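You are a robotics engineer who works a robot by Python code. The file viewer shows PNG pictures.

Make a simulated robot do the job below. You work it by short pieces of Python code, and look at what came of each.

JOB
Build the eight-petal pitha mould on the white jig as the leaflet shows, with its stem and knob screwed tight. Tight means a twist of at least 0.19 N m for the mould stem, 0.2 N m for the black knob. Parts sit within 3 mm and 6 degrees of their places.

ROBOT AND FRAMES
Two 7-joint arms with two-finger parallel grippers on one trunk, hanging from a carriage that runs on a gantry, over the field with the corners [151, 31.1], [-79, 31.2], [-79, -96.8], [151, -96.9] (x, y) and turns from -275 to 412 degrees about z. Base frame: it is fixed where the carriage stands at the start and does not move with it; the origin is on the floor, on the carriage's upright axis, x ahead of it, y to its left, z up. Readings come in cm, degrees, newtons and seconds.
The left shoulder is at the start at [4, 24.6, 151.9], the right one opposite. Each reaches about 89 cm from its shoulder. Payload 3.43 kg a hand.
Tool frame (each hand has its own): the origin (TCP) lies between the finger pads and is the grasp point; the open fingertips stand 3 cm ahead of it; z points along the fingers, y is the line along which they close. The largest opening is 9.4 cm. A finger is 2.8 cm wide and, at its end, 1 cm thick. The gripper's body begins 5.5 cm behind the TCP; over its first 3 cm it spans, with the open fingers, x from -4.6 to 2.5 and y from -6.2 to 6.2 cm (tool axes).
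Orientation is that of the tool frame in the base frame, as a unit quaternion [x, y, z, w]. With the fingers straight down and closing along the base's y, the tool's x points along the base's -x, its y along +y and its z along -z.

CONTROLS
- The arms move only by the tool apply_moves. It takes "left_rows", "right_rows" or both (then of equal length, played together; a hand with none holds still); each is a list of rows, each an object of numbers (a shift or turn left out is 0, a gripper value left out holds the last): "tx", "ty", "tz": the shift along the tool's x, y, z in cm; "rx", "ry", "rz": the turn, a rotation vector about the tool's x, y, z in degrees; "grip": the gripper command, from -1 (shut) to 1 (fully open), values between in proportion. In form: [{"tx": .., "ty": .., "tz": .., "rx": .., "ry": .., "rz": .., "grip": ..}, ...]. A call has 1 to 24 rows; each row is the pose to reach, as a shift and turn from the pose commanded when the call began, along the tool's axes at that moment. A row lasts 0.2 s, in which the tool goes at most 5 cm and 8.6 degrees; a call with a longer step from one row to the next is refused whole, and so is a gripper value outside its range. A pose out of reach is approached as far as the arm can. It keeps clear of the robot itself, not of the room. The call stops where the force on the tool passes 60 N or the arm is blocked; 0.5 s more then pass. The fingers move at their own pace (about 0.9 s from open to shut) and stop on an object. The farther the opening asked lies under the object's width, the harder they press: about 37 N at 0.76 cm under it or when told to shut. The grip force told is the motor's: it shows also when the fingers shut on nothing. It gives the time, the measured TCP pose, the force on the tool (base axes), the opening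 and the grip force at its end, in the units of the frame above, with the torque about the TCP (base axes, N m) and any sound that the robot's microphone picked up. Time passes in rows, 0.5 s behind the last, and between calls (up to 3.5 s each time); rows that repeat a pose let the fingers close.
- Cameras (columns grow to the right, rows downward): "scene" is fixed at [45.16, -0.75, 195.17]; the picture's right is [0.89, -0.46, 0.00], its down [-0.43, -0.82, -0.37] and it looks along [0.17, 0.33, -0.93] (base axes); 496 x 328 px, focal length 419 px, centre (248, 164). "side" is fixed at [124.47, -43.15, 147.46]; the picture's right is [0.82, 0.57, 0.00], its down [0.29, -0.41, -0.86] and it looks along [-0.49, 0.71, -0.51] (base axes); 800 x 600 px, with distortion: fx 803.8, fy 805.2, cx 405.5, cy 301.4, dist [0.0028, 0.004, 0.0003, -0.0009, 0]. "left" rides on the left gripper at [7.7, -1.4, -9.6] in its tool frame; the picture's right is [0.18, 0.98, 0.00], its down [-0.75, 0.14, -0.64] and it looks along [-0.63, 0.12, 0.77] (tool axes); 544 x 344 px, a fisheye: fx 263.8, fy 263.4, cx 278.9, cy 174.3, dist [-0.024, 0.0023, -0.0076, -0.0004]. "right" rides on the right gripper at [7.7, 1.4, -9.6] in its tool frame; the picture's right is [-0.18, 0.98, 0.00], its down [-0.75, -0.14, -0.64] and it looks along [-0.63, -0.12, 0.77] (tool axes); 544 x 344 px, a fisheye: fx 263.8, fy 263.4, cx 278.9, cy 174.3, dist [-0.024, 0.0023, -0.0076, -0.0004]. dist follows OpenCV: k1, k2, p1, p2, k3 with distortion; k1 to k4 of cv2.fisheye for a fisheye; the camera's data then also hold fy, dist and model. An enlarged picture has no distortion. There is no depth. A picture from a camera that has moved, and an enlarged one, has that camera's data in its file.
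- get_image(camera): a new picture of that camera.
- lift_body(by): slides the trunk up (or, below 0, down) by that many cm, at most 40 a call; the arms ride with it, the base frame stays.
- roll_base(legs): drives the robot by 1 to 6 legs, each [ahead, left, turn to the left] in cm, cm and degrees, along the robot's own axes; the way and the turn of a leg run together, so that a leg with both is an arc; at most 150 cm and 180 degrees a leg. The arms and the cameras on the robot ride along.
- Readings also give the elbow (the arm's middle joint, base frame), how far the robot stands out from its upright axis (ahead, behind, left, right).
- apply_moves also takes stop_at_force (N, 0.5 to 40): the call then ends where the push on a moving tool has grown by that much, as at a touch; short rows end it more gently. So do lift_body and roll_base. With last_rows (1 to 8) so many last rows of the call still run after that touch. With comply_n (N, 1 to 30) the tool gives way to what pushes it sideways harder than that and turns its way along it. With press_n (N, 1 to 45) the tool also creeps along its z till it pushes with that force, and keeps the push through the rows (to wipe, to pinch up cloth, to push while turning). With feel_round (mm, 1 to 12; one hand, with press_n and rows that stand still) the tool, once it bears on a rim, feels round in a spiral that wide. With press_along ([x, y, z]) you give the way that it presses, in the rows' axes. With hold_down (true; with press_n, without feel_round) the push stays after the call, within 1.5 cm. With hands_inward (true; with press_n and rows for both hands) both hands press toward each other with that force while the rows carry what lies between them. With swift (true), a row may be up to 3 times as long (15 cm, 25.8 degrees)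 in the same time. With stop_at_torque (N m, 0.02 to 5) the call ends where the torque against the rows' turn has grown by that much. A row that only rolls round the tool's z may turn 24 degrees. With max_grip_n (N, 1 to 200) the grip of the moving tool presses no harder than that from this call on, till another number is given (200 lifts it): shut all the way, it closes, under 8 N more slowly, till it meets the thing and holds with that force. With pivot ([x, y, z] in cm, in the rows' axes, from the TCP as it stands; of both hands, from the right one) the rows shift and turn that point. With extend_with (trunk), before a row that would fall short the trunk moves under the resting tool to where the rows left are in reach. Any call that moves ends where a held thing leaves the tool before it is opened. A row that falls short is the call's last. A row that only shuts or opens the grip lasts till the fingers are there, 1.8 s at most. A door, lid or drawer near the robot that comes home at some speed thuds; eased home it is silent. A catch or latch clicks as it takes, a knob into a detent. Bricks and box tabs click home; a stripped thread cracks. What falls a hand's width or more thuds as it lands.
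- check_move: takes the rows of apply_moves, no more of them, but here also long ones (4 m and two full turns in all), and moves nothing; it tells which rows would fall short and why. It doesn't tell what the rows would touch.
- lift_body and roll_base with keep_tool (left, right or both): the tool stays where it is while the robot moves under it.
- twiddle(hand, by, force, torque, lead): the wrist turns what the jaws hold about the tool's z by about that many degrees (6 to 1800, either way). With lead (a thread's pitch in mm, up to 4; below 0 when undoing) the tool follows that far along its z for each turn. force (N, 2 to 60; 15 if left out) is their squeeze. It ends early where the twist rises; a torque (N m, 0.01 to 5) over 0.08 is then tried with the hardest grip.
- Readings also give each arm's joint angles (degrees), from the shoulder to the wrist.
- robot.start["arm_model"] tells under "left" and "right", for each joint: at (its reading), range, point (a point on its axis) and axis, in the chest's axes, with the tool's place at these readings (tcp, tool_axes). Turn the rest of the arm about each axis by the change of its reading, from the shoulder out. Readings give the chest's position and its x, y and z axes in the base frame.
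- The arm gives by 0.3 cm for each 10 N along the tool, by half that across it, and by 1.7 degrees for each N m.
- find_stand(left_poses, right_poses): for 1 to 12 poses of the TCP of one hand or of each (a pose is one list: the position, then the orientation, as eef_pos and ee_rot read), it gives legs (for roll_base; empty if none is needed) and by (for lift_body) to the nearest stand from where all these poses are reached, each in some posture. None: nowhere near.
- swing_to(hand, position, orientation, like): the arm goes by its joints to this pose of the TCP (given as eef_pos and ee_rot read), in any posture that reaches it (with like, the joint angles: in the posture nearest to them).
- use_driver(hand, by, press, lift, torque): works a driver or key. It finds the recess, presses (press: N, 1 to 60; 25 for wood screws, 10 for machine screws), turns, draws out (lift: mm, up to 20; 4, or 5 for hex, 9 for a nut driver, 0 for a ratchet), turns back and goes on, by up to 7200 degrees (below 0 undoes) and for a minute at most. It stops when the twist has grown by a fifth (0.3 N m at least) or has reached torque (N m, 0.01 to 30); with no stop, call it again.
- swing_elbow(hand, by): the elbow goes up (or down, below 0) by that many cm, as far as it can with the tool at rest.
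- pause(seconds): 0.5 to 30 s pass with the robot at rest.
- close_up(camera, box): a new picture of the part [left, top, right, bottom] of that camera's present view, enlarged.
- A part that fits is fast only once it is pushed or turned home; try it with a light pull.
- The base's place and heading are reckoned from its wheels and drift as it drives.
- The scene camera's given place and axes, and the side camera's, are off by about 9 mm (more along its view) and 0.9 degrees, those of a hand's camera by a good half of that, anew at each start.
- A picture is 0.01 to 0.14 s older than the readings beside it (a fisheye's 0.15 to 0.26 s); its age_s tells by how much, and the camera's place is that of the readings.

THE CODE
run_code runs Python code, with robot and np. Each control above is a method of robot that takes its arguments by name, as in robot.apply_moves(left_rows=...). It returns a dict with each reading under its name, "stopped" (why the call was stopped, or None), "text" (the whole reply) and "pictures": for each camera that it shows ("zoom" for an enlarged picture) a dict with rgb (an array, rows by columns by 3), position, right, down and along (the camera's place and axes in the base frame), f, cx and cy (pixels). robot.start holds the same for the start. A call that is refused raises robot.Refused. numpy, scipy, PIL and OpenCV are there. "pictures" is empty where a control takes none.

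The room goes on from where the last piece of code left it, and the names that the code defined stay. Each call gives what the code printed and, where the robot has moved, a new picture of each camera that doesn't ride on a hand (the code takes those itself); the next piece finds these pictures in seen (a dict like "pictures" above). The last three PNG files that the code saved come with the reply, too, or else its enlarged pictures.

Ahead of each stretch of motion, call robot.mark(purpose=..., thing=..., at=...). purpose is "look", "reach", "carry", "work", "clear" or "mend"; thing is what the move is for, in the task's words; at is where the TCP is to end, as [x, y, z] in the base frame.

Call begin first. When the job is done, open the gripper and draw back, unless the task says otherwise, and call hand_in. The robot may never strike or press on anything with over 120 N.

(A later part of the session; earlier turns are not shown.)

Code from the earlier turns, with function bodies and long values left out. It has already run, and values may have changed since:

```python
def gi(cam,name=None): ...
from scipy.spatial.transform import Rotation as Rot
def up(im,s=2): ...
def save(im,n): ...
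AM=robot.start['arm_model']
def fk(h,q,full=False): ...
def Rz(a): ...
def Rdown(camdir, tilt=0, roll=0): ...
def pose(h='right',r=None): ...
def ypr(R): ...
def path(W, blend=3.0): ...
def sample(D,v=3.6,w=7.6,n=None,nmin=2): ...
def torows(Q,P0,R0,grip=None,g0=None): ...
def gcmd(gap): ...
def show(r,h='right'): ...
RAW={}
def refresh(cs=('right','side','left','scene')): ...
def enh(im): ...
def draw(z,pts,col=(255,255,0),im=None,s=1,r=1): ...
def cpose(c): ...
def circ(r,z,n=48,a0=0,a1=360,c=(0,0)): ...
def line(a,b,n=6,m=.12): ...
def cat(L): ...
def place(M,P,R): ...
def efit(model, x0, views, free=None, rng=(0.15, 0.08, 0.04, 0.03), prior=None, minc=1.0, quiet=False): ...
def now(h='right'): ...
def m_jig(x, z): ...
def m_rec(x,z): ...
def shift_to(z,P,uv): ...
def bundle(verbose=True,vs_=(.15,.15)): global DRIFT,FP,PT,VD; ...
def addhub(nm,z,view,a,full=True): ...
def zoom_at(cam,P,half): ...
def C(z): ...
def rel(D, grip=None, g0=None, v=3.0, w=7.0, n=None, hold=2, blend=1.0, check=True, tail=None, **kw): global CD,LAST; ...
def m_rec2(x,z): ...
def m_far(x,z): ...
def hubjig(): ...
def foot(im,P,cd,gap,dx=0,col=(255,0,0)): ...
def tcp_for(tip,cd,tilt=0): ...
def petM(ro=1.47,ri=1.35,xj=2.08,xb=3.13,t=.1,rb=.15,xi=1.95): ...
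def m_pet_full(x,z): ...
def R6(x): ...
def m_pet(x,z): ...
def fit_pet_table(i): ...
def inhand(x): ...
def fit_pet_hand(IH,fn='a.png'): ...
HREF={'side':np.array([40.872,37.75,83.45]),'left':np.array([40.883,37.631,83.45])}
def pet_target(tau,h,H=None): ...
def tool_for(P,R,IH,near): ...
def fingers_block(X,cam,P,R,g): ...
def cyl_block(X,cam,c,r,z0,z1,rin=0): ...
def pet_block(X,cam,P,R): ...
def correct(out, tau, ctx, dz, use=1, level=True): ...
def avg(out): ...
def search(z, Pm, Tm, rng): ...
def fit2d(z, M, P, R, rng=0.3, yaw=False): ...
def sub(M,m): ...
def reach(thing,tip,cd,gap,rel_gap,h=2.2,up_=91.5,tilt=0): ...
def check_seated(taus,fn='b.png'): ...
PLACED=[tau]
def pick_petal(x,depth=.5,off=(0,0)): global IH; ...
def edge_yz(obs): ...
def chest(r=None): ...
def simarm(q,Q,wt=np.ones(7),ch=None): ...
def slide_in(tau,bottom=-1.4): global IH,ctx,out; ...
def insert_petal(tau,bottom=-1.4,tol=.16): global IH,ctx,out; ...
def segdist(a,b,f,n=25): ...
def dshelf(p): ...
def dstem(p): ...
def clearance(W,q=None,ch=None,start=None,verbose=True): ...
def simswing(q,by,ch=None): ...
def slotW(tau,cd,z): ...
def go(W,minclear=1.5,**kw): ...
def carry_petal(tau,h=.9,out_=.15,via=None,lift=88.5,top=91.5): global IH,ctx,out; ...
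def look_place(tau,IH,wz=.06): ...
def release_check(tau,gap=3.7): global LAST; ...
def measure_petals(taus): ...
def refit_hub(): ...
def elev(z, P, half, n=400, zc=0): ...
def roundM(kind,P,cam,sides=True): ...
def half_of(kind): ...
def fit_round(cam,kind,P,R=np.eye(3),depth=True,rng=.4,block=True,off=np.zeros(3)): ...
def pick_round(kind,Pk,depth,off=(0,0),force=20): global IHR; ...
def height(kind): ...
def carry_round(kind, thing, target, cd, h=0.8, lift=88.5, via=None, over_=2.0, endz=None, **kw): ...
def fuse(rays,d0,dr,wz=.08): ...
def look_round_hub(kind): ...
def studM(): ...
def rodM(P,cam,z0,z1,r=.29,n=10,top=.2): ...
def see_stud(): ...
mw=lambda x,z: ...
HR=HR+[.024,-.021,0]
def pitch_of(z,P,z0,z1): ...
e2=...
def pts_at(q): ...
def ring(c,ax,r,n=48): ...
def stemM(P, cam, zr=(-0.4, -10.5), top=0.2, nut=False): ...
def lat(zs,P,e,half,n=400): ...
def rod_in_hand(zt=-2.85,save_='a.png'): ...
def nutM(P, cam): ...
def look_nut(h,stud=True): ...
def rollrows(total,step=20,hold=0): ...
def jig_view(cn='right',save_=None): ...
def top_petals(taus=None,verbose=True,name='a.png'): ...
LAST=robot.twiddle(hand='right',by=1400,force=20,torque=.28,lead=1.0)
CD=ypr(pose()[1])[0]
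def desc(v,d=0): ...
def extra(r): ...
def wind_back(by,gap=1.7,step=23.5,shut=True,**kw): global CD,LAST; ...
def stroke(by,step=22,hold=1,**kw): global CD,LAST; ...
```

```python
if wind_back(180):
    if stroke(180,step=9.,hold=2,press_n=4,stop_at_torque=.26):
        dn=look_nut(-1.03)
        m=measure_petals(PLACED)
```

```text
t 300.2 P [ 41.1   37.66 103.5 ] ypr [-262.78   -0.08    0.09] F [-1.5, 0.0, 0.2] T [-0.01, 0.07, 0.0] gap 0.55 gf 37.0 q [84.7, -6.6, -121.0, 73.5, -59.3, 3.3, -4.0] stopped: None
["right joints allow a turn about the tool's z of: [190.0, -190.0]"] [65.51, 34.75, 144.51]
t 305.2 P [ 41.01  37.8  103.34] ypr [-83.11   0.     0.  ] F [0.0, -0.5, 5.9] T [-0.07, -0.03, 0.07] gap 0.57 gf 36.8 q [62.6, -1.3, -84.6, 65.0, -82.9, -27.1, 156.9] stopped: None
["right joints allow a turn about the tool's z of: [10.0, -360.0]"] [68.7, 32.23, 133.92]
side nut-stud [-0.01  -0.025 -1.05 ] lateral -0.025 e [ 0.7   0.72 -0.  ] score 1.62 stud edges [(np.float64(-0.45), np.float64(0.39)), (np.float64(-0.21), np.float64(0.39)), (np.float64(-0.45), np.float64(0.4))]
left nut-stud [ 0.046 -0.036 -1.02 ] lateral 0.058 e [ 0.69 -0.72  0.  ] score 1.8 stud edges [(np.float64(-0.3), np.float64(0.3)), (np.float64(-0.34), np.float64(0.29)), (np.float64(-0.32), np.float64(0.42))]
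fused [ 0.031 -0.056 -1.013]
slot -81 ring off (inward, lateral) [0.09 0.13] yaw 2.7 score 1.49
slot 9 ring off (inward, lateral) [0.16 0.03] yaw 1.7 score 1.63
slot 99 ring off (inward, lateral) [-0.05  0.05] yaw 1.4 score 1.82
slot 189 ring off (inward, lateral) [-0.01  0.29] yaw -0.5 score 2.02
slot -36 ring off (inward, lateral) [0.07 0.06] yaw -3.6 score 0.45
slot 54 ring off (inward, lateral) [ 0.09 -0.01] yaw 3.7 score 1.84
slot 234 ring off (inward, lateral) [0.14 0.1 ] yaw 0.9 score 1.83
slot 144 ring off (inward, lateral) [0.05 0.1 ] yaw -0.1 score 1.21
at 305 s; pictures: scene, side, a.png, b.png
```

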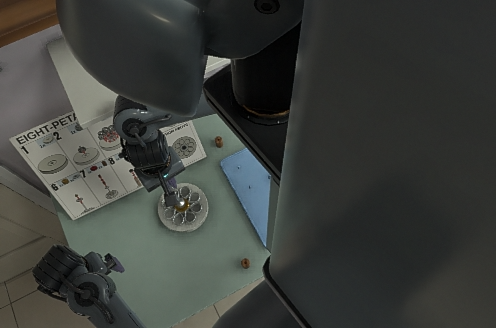

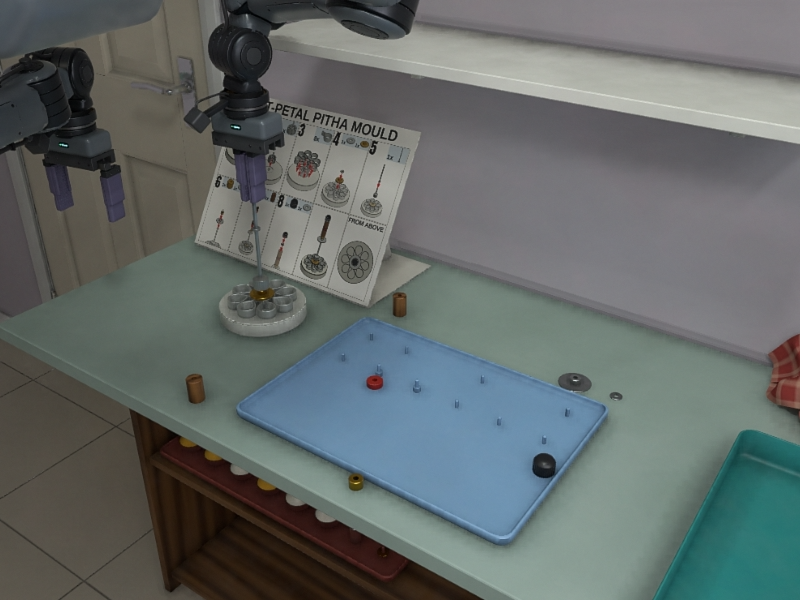

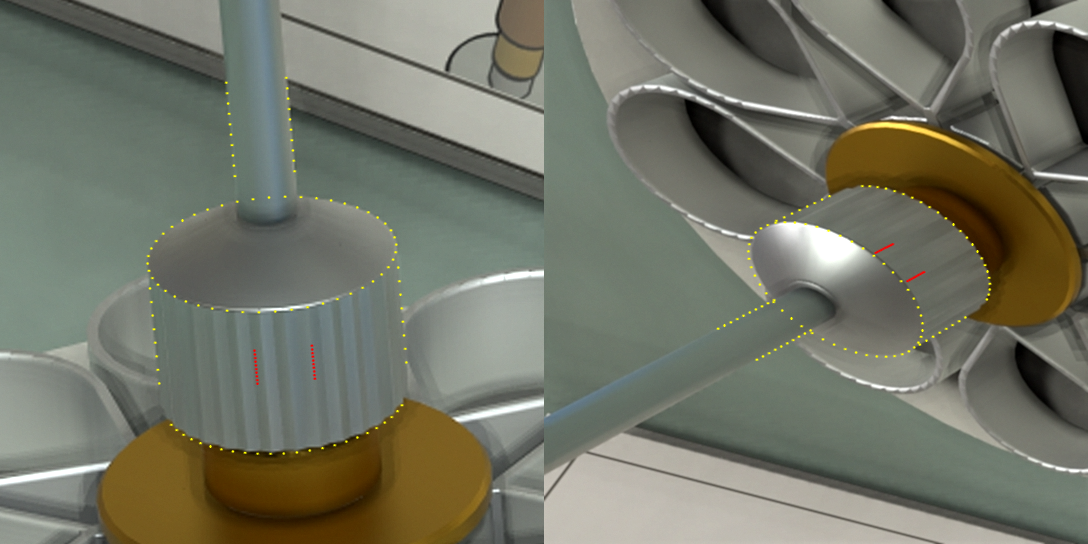

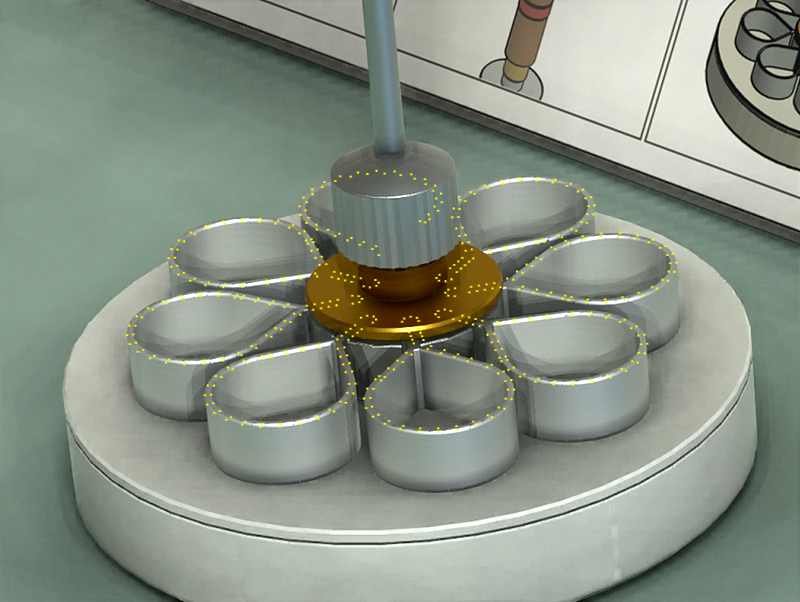

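```python
STEM_ON_TRAY=None
AX=np.array([41.08,37.70])
def q5peak(q,by=-20):
    cp,cR=chest(); q=np.array(q,float); p0,a0,pts,_=fk('right',q,True); z0=pts[3][2]; tr=[]; rg=np.array(AM['right']['range']); prev=None
    for it in range(300):
        p,a,pts,axs=fk('right',q,True); J=np.vstack([np.cross(axs,p-pts).T,axs.T*30]); n_=np.linalg.svd(J)[2][-1]
        dz=np.cross(axs[:3],pts[3]-pts[:3])[:,2]@n_[:3]; n_=n_*np.sign(dz*by)
        if prev is not None and prev@n_<0: break
        prev=n_; q1=q+n_; q1=q1+np.degrees(np.linalg.pinv(J)@np.r_[p0-p,30*Rot.from_matrix(a0@a.T).as_rotvec()])
        if (q1<rg[:,0]).any() or (q1>rg[:,1]).any(): return q,round(pts[3][2]-z0,1),'limit j%d'%(np.argmax((q1<rg[:,0])|(q1>rg[:,1]))+1)
        q=q1
        if abs(pts[3][2]-z0)>=abs(by): break
    return q,round(pts[3][2]-z0,1),'ok'
for cd in(-83,-65,-45,-20):
    u=np.array([np.cos(np.radians(cd)),np.sin(np.radians(cd))])
    W=[[*(AX+6.5*np.array([.12,-.99])),103.4,-83,0],[*(AX+7*u),93.5,cd,-50],[*(AX+3.3*u),89.4,cd,-55],[*AX,87.2,cd,-55]]
    print(cd,end=' '); q1=clearance(W); print('   ',pts_at(q1)[3:].tolist())
    qq,dz,why=q5peak(q1); print('    swing',qq.round(0),dz,why)
    q2=clearance([[*(AX+4*u),90,cd-15,-55],[52,30,93,-90,-20],[65,35,92,-90,0]],q=q1,start=np.r_[AX,87.2,cd-15,-55,0]); qq,dz,why=q5peak(q2); print('    swing at 65,35',qq.round(0),dz,why)
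```

```text
-83 shelf clear by 3.8 j5 at [ 41.  38. 103.]; stem clear by 0.3 flange at [ 41.  38. 103.]; end q [  52.  -17. -141.   52.  -31.  -64.  169.] elbow [ 62.  24. 128.]
    [[62.4, 24.4, 127.7], [44.2, 23.4, 105.8], [43.0, 22.2, 98.2], [42.4, 26.6, 95.0]]
    swing [ 10. -12. -65.  44.  52. -23.  33.] -10.3 ok
shelf clear by 4.2 j5 at [64. 35. 92.]; stem clear by 2.7 flange at [41. 38. 87.]; end q [  55.   34. -100.   91.  -59.  -29.  152.] elbow [ 90.  30. 132.]
    swing at 65,35 [ -6.   3.  -7.  95. -37. -87.  55.] -16.7 ok
-65 shelf clear by 3.8 j5 at [ 41.  38. 103.]; stem clear by 0.3 flange at [ 41.  38. 103.]; end q [  56.   -8. -147.   64.    4.  -60.  136.] elbow [ 67.  28. 129.]
    [[66.9, 27.9, 128.6], [52.1, 25.1, 104.4], [47.6, 23.5, 98.2], [45.7, 27.6, 95.0]]
    swing [  3.  -3. -53.  60.  32. -15.  16.] -12.8 ok
shelf clear by 4.2 j5 at [64. 35. 92.]; stem clear by 2.6 flange at [41. 38. 87.]; end q [ 21.  28. -46.  87. -78. -56. 129.] elbow [ 89.  19. 121.]
    swing at 65,35 [ -6.   3.  -7.  95. -37. -87.  55.] -5.8 ok
-45 shelf clear by 3.8 j5 at [ 41.  38. 103.]; stem clear by 0.3 flange at [ 41.  38. 103.]; end q [  54.    1. -145.   65.   27.  -40.  102.] elbow [ 72.  29. 127.]
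    [[72.3, 28.8, 127.4], [58.7, 27.1, 102.4], [52.1, 26.6, 98.2], [49.0, 29.8, 95.0]]
    swing [ -0.   0. -38.  67.   3. -12.   1.] -12.0 ok
shelf clear by 10.3 j5 at [64. 35. 92.]; stem clear by 2.6 flange at [41. 38. 87.]; end q [ -1.   5.  -6.  90. -66. -85.  83.] elbow [ 80.   7. 115.]
    swing at 65,35 [ -6.   3.  -7.  95. -38. -87.  55.] -0.2 ok
-20 shelf clear by 3.8 j5 at [ 41.  38. 103.]; stem clear by 0.3 flange at [ 41.  38. 103.]; end q [  53.    9. -135.   61.   25.   -9.   80.] elbow [ 77.  29. 127.]
    [[76.6, 29.0, 126.9], [62.2, 31.2, 102.4], [55.8, 32.4, 98.2], [51.6, 33.9, 95.0]]
    swing [  4.  -2. -19.  60. -33. -15. -17.] -11.2 ok
shelf clear by 9.9 j5 at [64. 35. 92.]; stem clear by 2.6 flange at [41. 38. 87.]; end q [  0.   5.  -7.  89. -69. -85.  87.] elbow [ 80.   7. 115.]
    swing at 65,35 [ -6.   3.  -7.  95. -37. -87.  55.] -0.2 ok
at 305 s; pictures: none, as the robot has not moved
```

```python
def boxd(p,lo,hi): return np.linalg.norm(np.maximum(0,np.maximum(lo-p,p-hi)),axis=-1)
def hand_clear(W,gap,start=None,blend=3.,top=107.3,rr=.3,verbose=True,nut=True):
    P,R=now(); y=ypr(R); y[0]+=360*round((CD-y[0])/360); W=[list(a)+[0]*(6-len(a)) for a in W]
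    D=path([np.r_[P,y] if start is None else start]+W,blend); zz=np.arange(85,top,.15); rad=np.where(zz<86.7,1.25,np.where(zz<87.1,.9,np.where(abs(zz-95.4)<.3,.65,np.where(zz>95.6,rr,.3))))
    X=np.c_[np.tile(AX,(len(zz),1)),zz]; B={'fingerA':([-1.45,gap/2,-5.5],[1.45,gap/2+1.6,3]),'fingerB':([-1.45,-gap/2-1.6,-5.5],[1.45,-gap/2,3]),'body':([-4.6,-6.2,-8.5],[2.5,6.2,-5.5]),'back':([-4.8,-5.5,-14],[4,5.5,-8.5]),'cam':([4,-.6,-13],[10.3,3.4,-8]),'wrist':([-5.3,-5.3,-24],[5.3,5.3,-14])}
    best={k:(99,None) for k in B}; low={k:99 for k in B}
    for w in D:
        Rt=Rdown(*w[3:6]); p=(X-w[:3])@Rt
        for k,(lo,hi) in B.items():
            d=(boxd(p,np.array(lo),np.array(hi))-rad).min()
            if d<best[k][0]: best[k]=(round(d,2),w[:5].round(0).tolist())
            cs_=np.array([[a,b,c] for a in(lo[0],hi[0]) for b in(lo[1],hi[1]) for c in(lo[2],hi[2])])@Rt.T+w[:3]; low[k]=min(low[k],cs_[:,2].min())
    if verbose:
        for k in B: print(' ',k,best[k],'lowest z',round(low[k],1))
    return min(v[0] for v in best.values())
def cyl(rho,z,cd,tilt): return [*(AX+rho*np.array([np.cos(np.radians(cd)),np.sin(np.radians(cd))])),z,cd,tilt]
P,R=now(); print(P,ypr(R))
W=[cyl(6.2,103.2,-80,-10),cyl(6.5,94,-55,-45),cyl(2.9,89.4,-42,-55),cyl(.75,87.9,-42,-55)]
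hand_clear(W,4.2); q1=clearance(W)
y=ypr(R); D=path([np.r_[P,y]]+[list(a)+[0] for a in W],3.); Q=sample(D,3.4,7.); print(len(Q))
print(np.array([s_[0] for s_ in simarm(LAST['right_joint angles'],Q)]).round(0))
print(robot.check_move(right_rows=torows(Q,P,Rdown(*y)))['text'])
```

```text
[ 41.011  37.753 103.298] [-82.878   0.143  -0.065]
  fingerA (np.float64(0.85), [43.0, 36.0, 89.0, -42.0, -55.0]) lowest z 85.0
  fingerB (np.float64(0.84), [43.0, 36.0, 89.0, -42.0, -55.0]) lowest z 85.0
  body (np.float64(1.29), [41.0, 37.0, 103.0, -83.0, -0.0]) lowest z 89.0
  back (np.float64(4.29), [41.0, 37.0, 103.0, -83.0, -0.0]) lowest z 89.5
  cam (np.float64(5.38), [41.0, 38.0, 103.0, -83.0, 0.0]) lowest z 84.1
  wrist (np.float64(8.88), [42.0, 37.0, 88.0, -42.0, -55.0]) lowest z 91.6
shelf clear by 3.8 j5 at [ 41.  38. 103.]; stem clear by 0.3 flange at [ 41.  38. 103.]; end q [  56.    3. -146.   68.   29.  -39.  100.] elbow [ 73.  30. 128.]
14
[[  62.   -0.  -85.   69.  -83.  -29.  159.]
 [  60.    2.  -87.   78.  -83.  -35.  165.]
 [  59.    3.  -90.   85.  -82.  -42.  168.]
 [  58.    5.  -94.   89.  -77.  -48.  165.]
 [  58.    7.  -98.   91.  -69.  -53.  159.]
 [  59.    9. -105.   94.  -56.  -57.  150.]
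 [  62.   10. -114.   96.  -40.  -59.  142.]
 [  66.    9. -126.   96.  -23.  -60.  135.]
 [  70.    4. -139.   94.   -7.  -59.  131.]
 [  70.   -1. -147.   90.    9.  -58.  126.]
 [  67.   -1. -147.   84.   23.  -53.  115.]
 [  61.    2. -147.   75.   31.  -44.  103.]
 [  57.    2. -147.   69.   30.  -40.  101.]
 [  57.    2. -147.   68.   29.  -39.  101.]]
every row is in reach
at 305 s; pictures: scene, side
```

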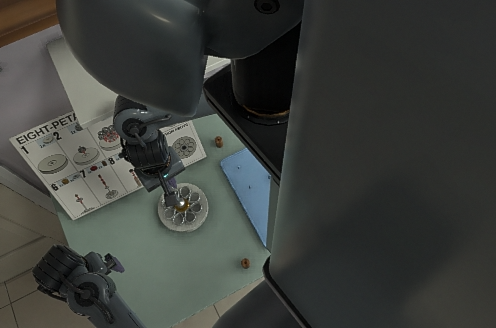

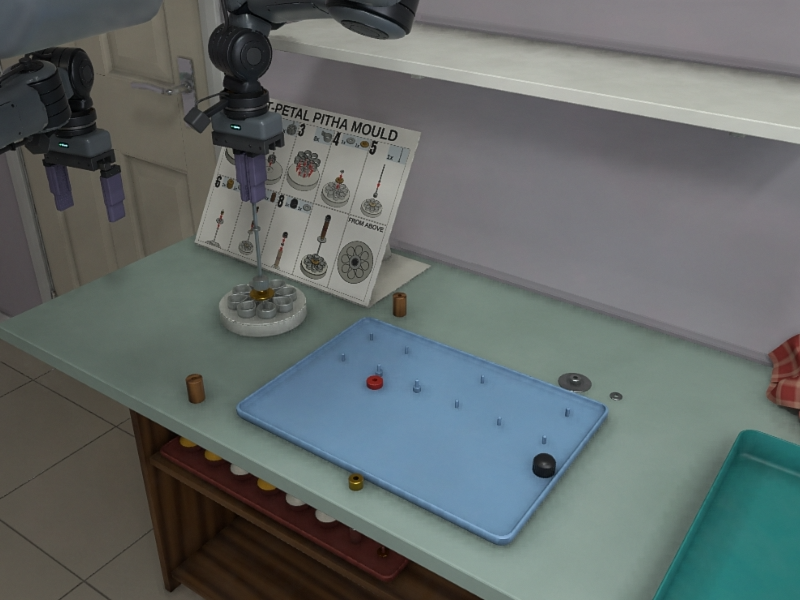

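```python
W=[cyl(6.2,103.2,-68,-7),cyl(6.5,94.5,-40,-40),cyl(2.9,89.4,-33,-55),cyl(.75,87.9,-33,-55)]
cl=hand_clear(W,4.2); D=path([np.r_[P,y]]+[list(a)+[0] for a in W],3.); Q=sample(D,3.,6.3); print(len(Q))
S=np.array([s_[0] for s_ in simarm(LAST['right_joint angles'],Q)]); print(S.min(0).round(0),S.max(0).round(0),abs(np.diff(S,axis=0)).max(0).round(0))
if cl>.7:
    robot.mark(purpose='reach',thing='knurled nut of the mould stem',at=[float(AX[0]),float(AX[1]),87.2])
    r=go(W,pre=gcmd(4.2),grip=gcmd(4.2),v=3.,w=6.3,blend=3.)
    refresh()
    save(enh(zoom_at('left',HREF['left']+(0,0,2.5),5)['rgb']),'a.png'); save(enh(zoom_at('right',HR+(0,0,2.5),4.5)['rgb']),'b.png'); save(enh(zoom_at('side',HR+(0,0,2.5),9)['rgb']),'c.png')
```

```text
fingerA (np.float64(0.85), [42.0, 37.0, 88.0, -33.0, -55.0]) lowest z 85.0
  fingerB (np.float64(0.85), [42.0, 37.0, 88.0, -33.0, -55.0]) lowest z 85.0
  body (np.float64(1.29), [41.0, 38.0, 103.0, -82.0, -0.0]) lowest z 89.0
  back (np.float64(4.29), [41.0, 38.0, 103.0, -82.0, -0.0]) lowest z 89.5
  cam (np.float64(5.38), [41.0, 38.0, 103.0, -83.0, 0.0]) lowest z 84.1
  wrist (np.float64(8.88), [42.0, 37.0, 88.0, -33.0, -55.0]) lowest z 91.6
16
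[  53.   -0. -139.   67.  -83.  -50.   85.] [ 63.  20. -85.  99.  30. -25. 157.] [ 3.  3.  8.  9. 16.  6. 11.]
forecast clear [ 3.8 99. ] q [  54.    8. -139.   67.   29.  -26.   88.]
t 310.0 P [41.73 37.25 87.76] ypr [-33.18 -55.03   0.29] F [0.0, 0.3, 0.2] T [0.0, -0.02, 0.03] gap 4.16 gf 0.1 q [46.7, 13.2, -124.2, 67.7, 25.6, -21.1, 74.0] stopped: None
elbow [79.05, 27.28, 124.82] ["right joints allow a turn about the tool's z of: [190.0, -260.0]"]
at 310 s; pictures: scene, side, a.png, b.png, c.png
```

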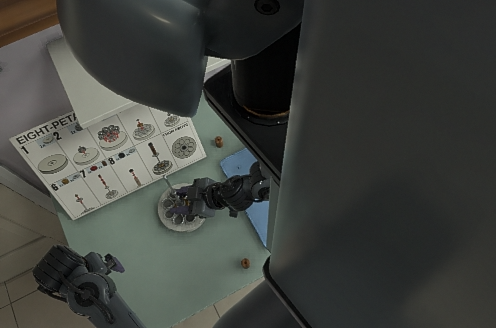

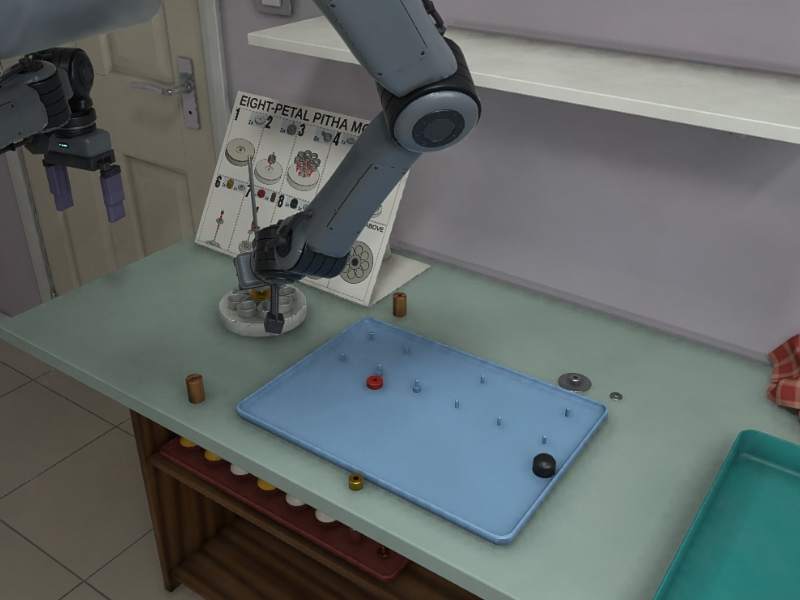

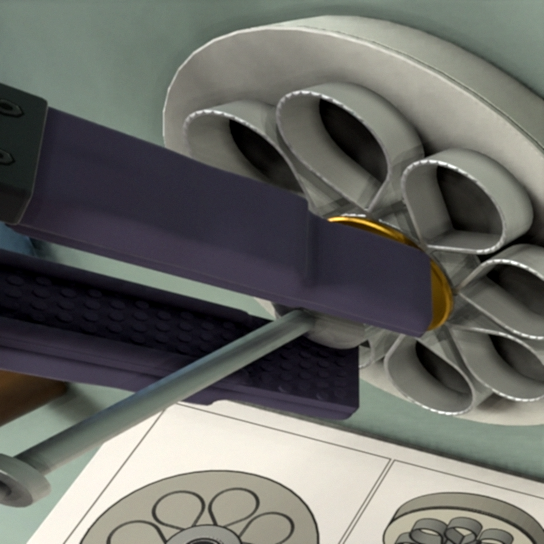

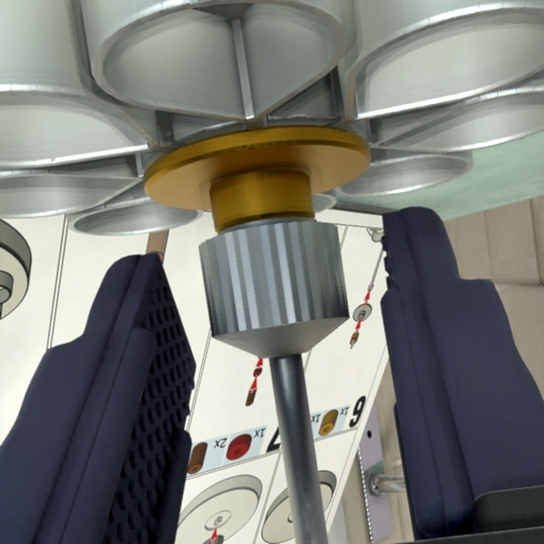

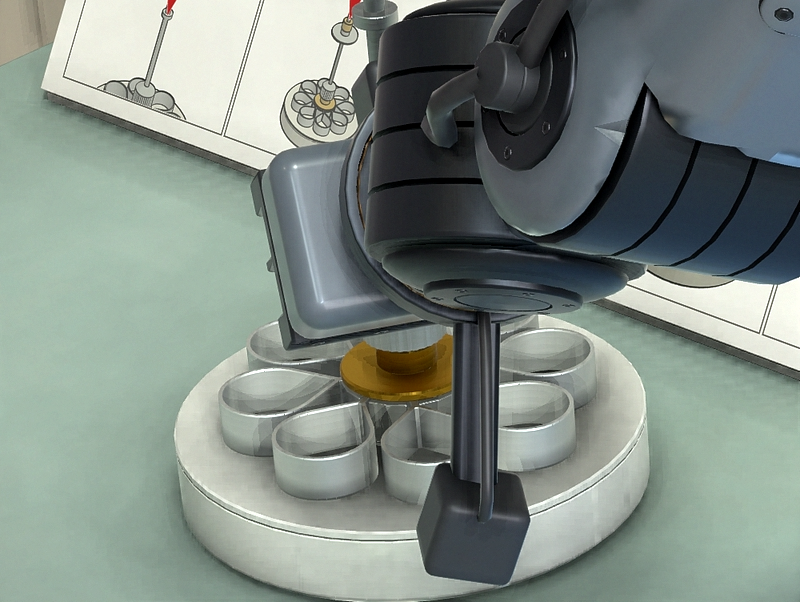

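```python
Pc,Rc=cpose(RAW['right']); print(Pc,ypr(Rc))
N0=np.r_[AX,HR[2]+2.435-1.015]; z=zoom_at('right',N0+(0,0,.6),3.); cm=C(z)['position']; a=np.degrees(np.arctan2(*(cm-N0)[1::-1]))
L=[circ(1.25,1.64,24,a-70,a+70),circ(1.24,0,24,a-70,a+70),circ(1.99,-1.31,24,a-70,a+70)]
for s_ in(1,-1):
    L.append(line(Rz(a+s_*84.5)@[1.25,0,.1],Rz(a+s_*84.5)@[1.25,0,1.55],10)); L.append(line(Rz(a+s_*88.7)@[.3,0,2.3],Rz(a+s_*88.7)@[.3,0,3.4],8)); L.append(line(Rz(a+s_*86)@[.9,0,-.85],Rz(a+s_*86)@[.9,0,-.3],6))
M=cat(L); N,d,_,sc=fit2d(z,M,N0,np.eye(3),.4); x=efit(lambda x,z_:place(M,x,np.eye(3)),N,[z],rng=(.06,.04,.03)); print(N,x,sc)
save(up(draw(e2(z),place(M,x,np.eye(3))[0],r=.6),2),'a.png')
u=np.array([np.cos(np.radians(-33)),np.sin(np.radians(-33)),0]); v_=np.cross([0,0,1],u)
for n_ in(N,x): print('nut from TCP: along',round((n_-Pc)@u,2),'across',round((n_-Pc)@v_,2),'z',round((n_-Pc)[2],2))
ZREF=zoom_at('right',N0+(0,-0,-.8),6.5); save(up(enh(ZREF['rgb']),2),'b.png')
```

```text
[41.914 37.306 87.722] [-33.255 -54.832   0.316]
fit [40.941 37.877 85.035] sd [0.012 0.011 0.004] n [115] med 0.48 inl 0.81
[41.096 37.742 85.075] [40.941 37.877 85.035] 2.465433663008285
nut from TCP: along -0.92 across -0.08 z -2.65
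nut from TCP: along -1.13 across -0.05 z -2.69
at 310 s; pictures: a.png, b.png
```

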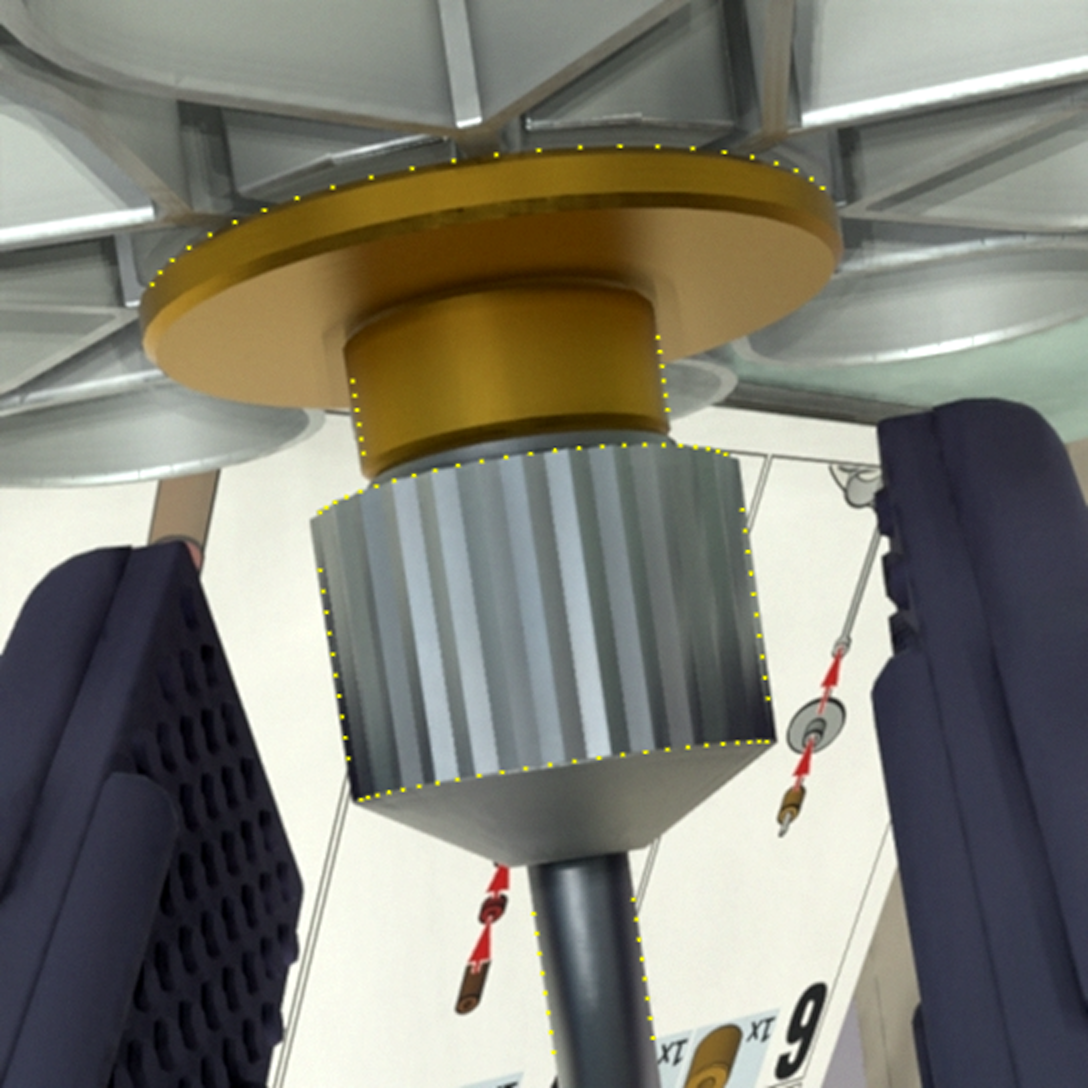

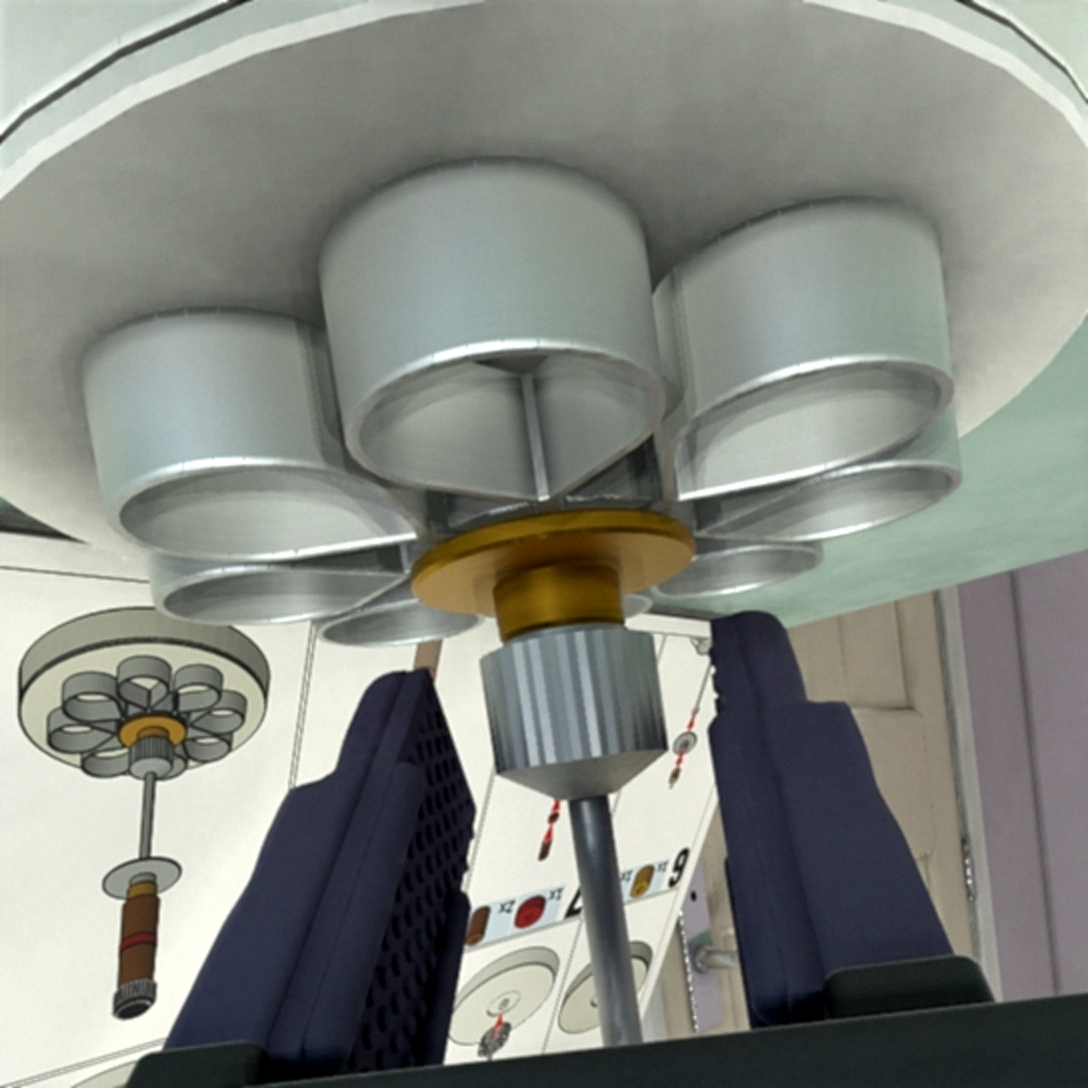

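```python
r=rel([-.9*u-.07*v_+[0,0,-.48]],v=1.,hold=1,tail=-1,max_grip_n=200)
RAW['right']=gi('right'); Pc,Rc=cpose(RAW['right']); print(Pc)
KZ=[zoom_at('right',N0+(0,0,.3),3.)]; save(up(enh(KZ[0]['rgb']),2),'a.png')
save(enh(zoom_at('left',HREF['left']+(0,0,2.),4)['rgb']),'b.png')
```

```text
t 311.8 P [41.2  37.58 87.35] ypr [-33.19 -54.94   0.16] F [2.7, -1.8, 1.9] T [-0.1, -0.02, 0.03] gap 2.47 gf 36.7 q [46.2, 11.9, -123.4, 65.3, 24.6, -20.2, 74.6] stopped: None
["right joints allow a turn about the tool's z of: [190.0, -260.0]"]
[41.227 37.722 87.247]
at 312 s; pictures: scene, side, a.png, b.png
```

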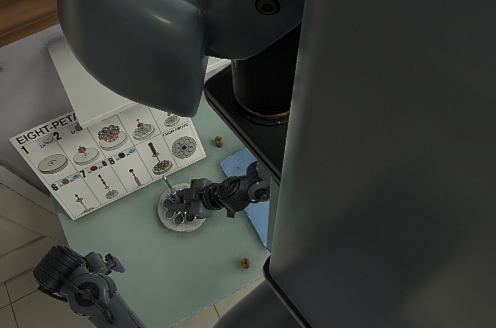

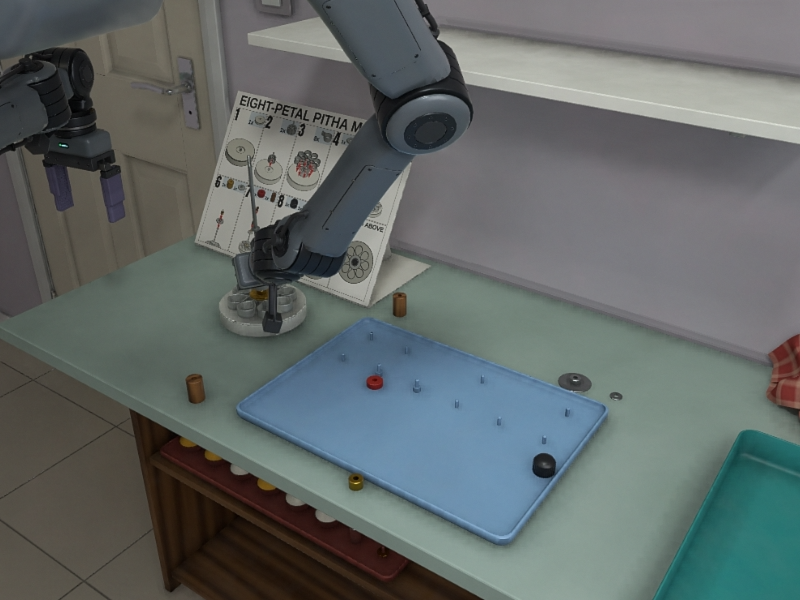

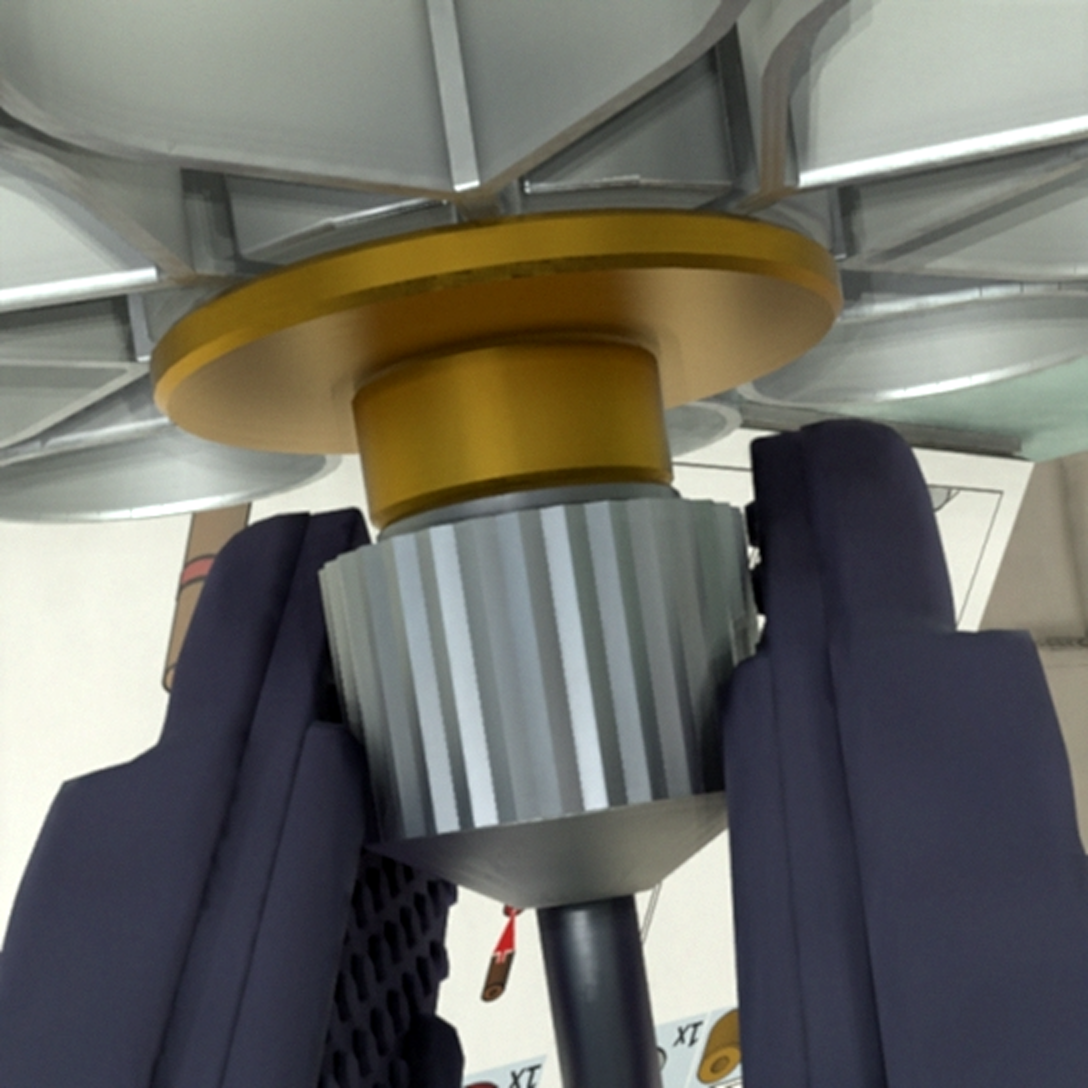

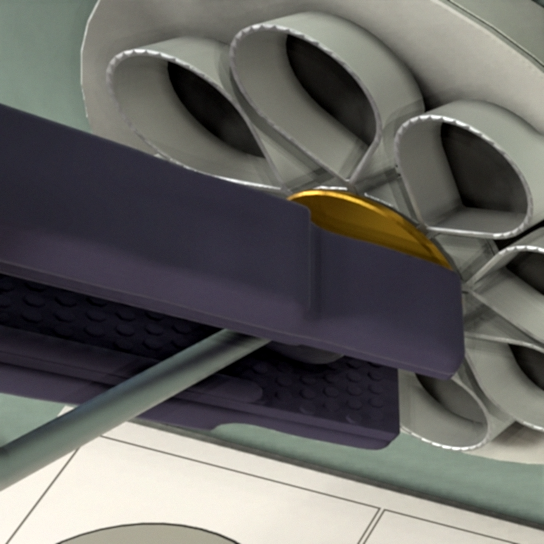

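```python
def twist(total,n,torque,axis=None,**kw):
    # clockwise from above (total>0) about the upright through axis
    global LAST,CD
    P,R=now(); o=np.zeros(3) if axis is None else np.r_[np.array(axis)-P[:2],0]; rows=[]
    for a in np.linspace(0,total,n+1)[1:]:
        t=R.T@(o-Rz(-a)@o); rv=R.T@[0,0,-a]; rows.append(dict(zip(['tx','ty','tz','rx','ry','rz'],[round(float(b),4) for b in np.r_[t,rv]])))
    y0=ypr(pose()[1])[0]; LAST=robot.apply_moves(right_rows=rows,stop_at_torque=torque,**kw); show(LAST); print(extra(LAST)); y1=ypr(pose()[1])[0]; print('turned',round(y0-y1,1)); CD+=y1-y0
robot.mark(purpose='work',thing='mould stem',at=[41.1,37.7,87.25])
print(CD)
twist(12,24,.27,axis=(41.06,37.79))
RAW['right']=gi('right'); RAW['left']=gi('left'); KZ.append(zoom_at('right',N0+(0,0,.3),3.)); save(up(enh(KZ[-1]['rgb']),2),'a.png')
print(jig_view('left','b.png'))
```

```text
-33.25478458386306
t 318.1 P [41.18 37.58 87.35] ypr [-44.69 -54.89   0.11] F [1.9, -1.0, 3.5] T [0.01, -0.04, 0.14] gap 2.47 gf 37.3 q [41.9, 10.6, -119.2, 65.3, 27.9, -30.4, 74.5] stopped: None
["right joints allow a turn about the tool's z of: [180.0, -270.0]"]
turned 11.5
fit [40.974 37.684 82.028] sd [0.022 0.02  0.029] n [82] med 0.28 inl 0.95
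[40.974 37.684 82.028]
at 318 s; pictures: scene, side, a.png, b.png
```

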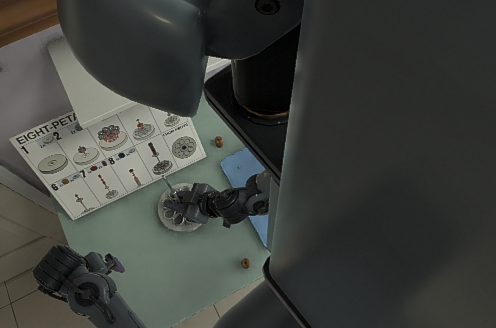

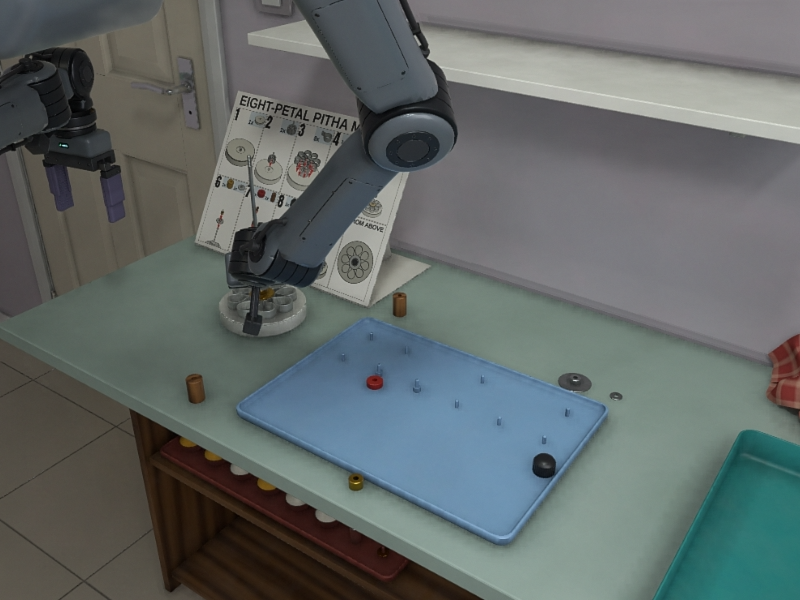

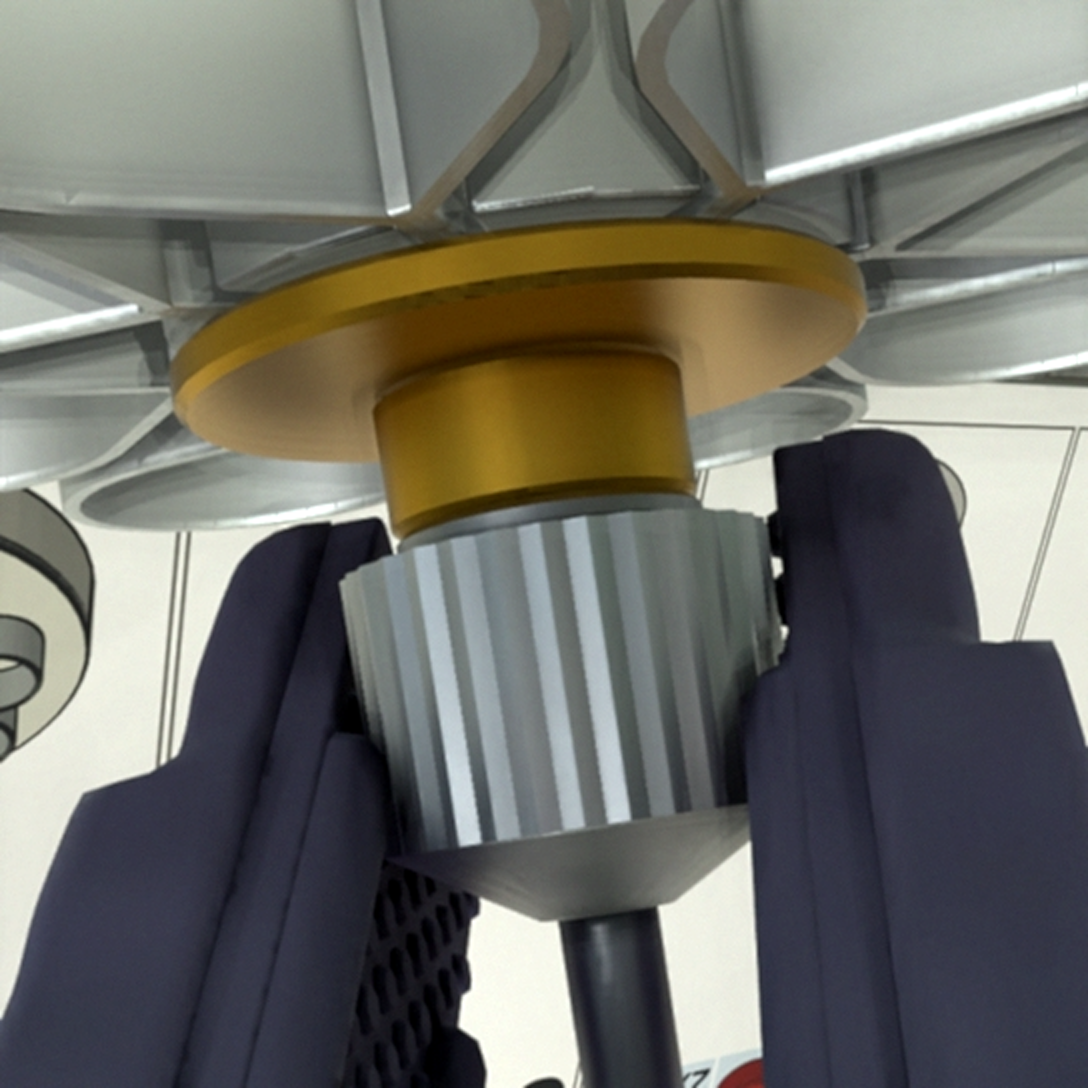

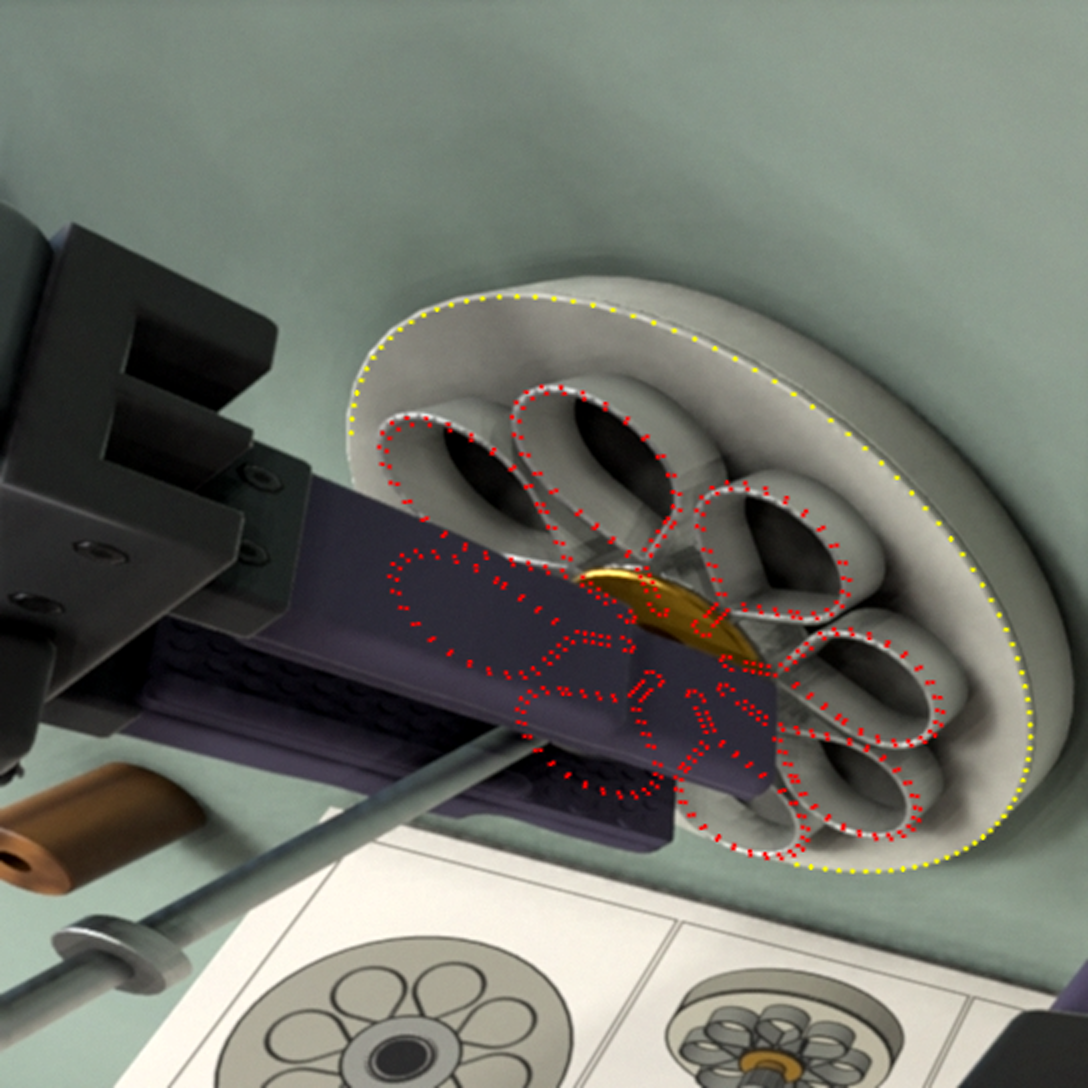

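```python
clearance([[41.15,37.65,87.3,-81,-55]])
twist(34,24,.14,axis=(41.06,37.79))
RAW['right']=gi('right'); RAW['left']=gi('left'); KZ.append(zoom_at('right',N0+(0,0,.3),3.)); save(up(enh(KZ[-1]['rgb']),2),'a.png')
print(jig_view('left','b.png'))
```

```text
shelf clear by 15.6 elbow at [41. 38. 87.]; stem clear by 2.7 flange at [41. 38. 87.]; end q [  32.   -2. -111.   52.   40.  -56.   78.] elbow [ 71.  19. 120.]
t 321.6 P [41.15 37.55 87.35] ypr [-56.62 -55.02   0.15] F [1.8, -0.7, 0.7] T [0.01, 0.02, 0.13] gap 2.45 gf 36.9 q [38.2, 7.4, -116.6, 62.8, 32.3, -40.3, 75.5] stopped: stopped in row 10 (right hand): the torque grew by the amount asked; the commanded pose is now the measured one
["right joints allow a turn about the tool's z of: [180.0, -290.0]", 'stopped in row 10 (right hand): the torque grew by the amount asked; the commanded pose is now the measured one']
turned 11.9
fit [40.969 37.682 82.027] sd [0.024 0.023 0.038] n [76] med 0.46 inl 0.97
[40.969 37.682 82.027]
at 322 s; pictures: scene, side, a.png, b.png
```

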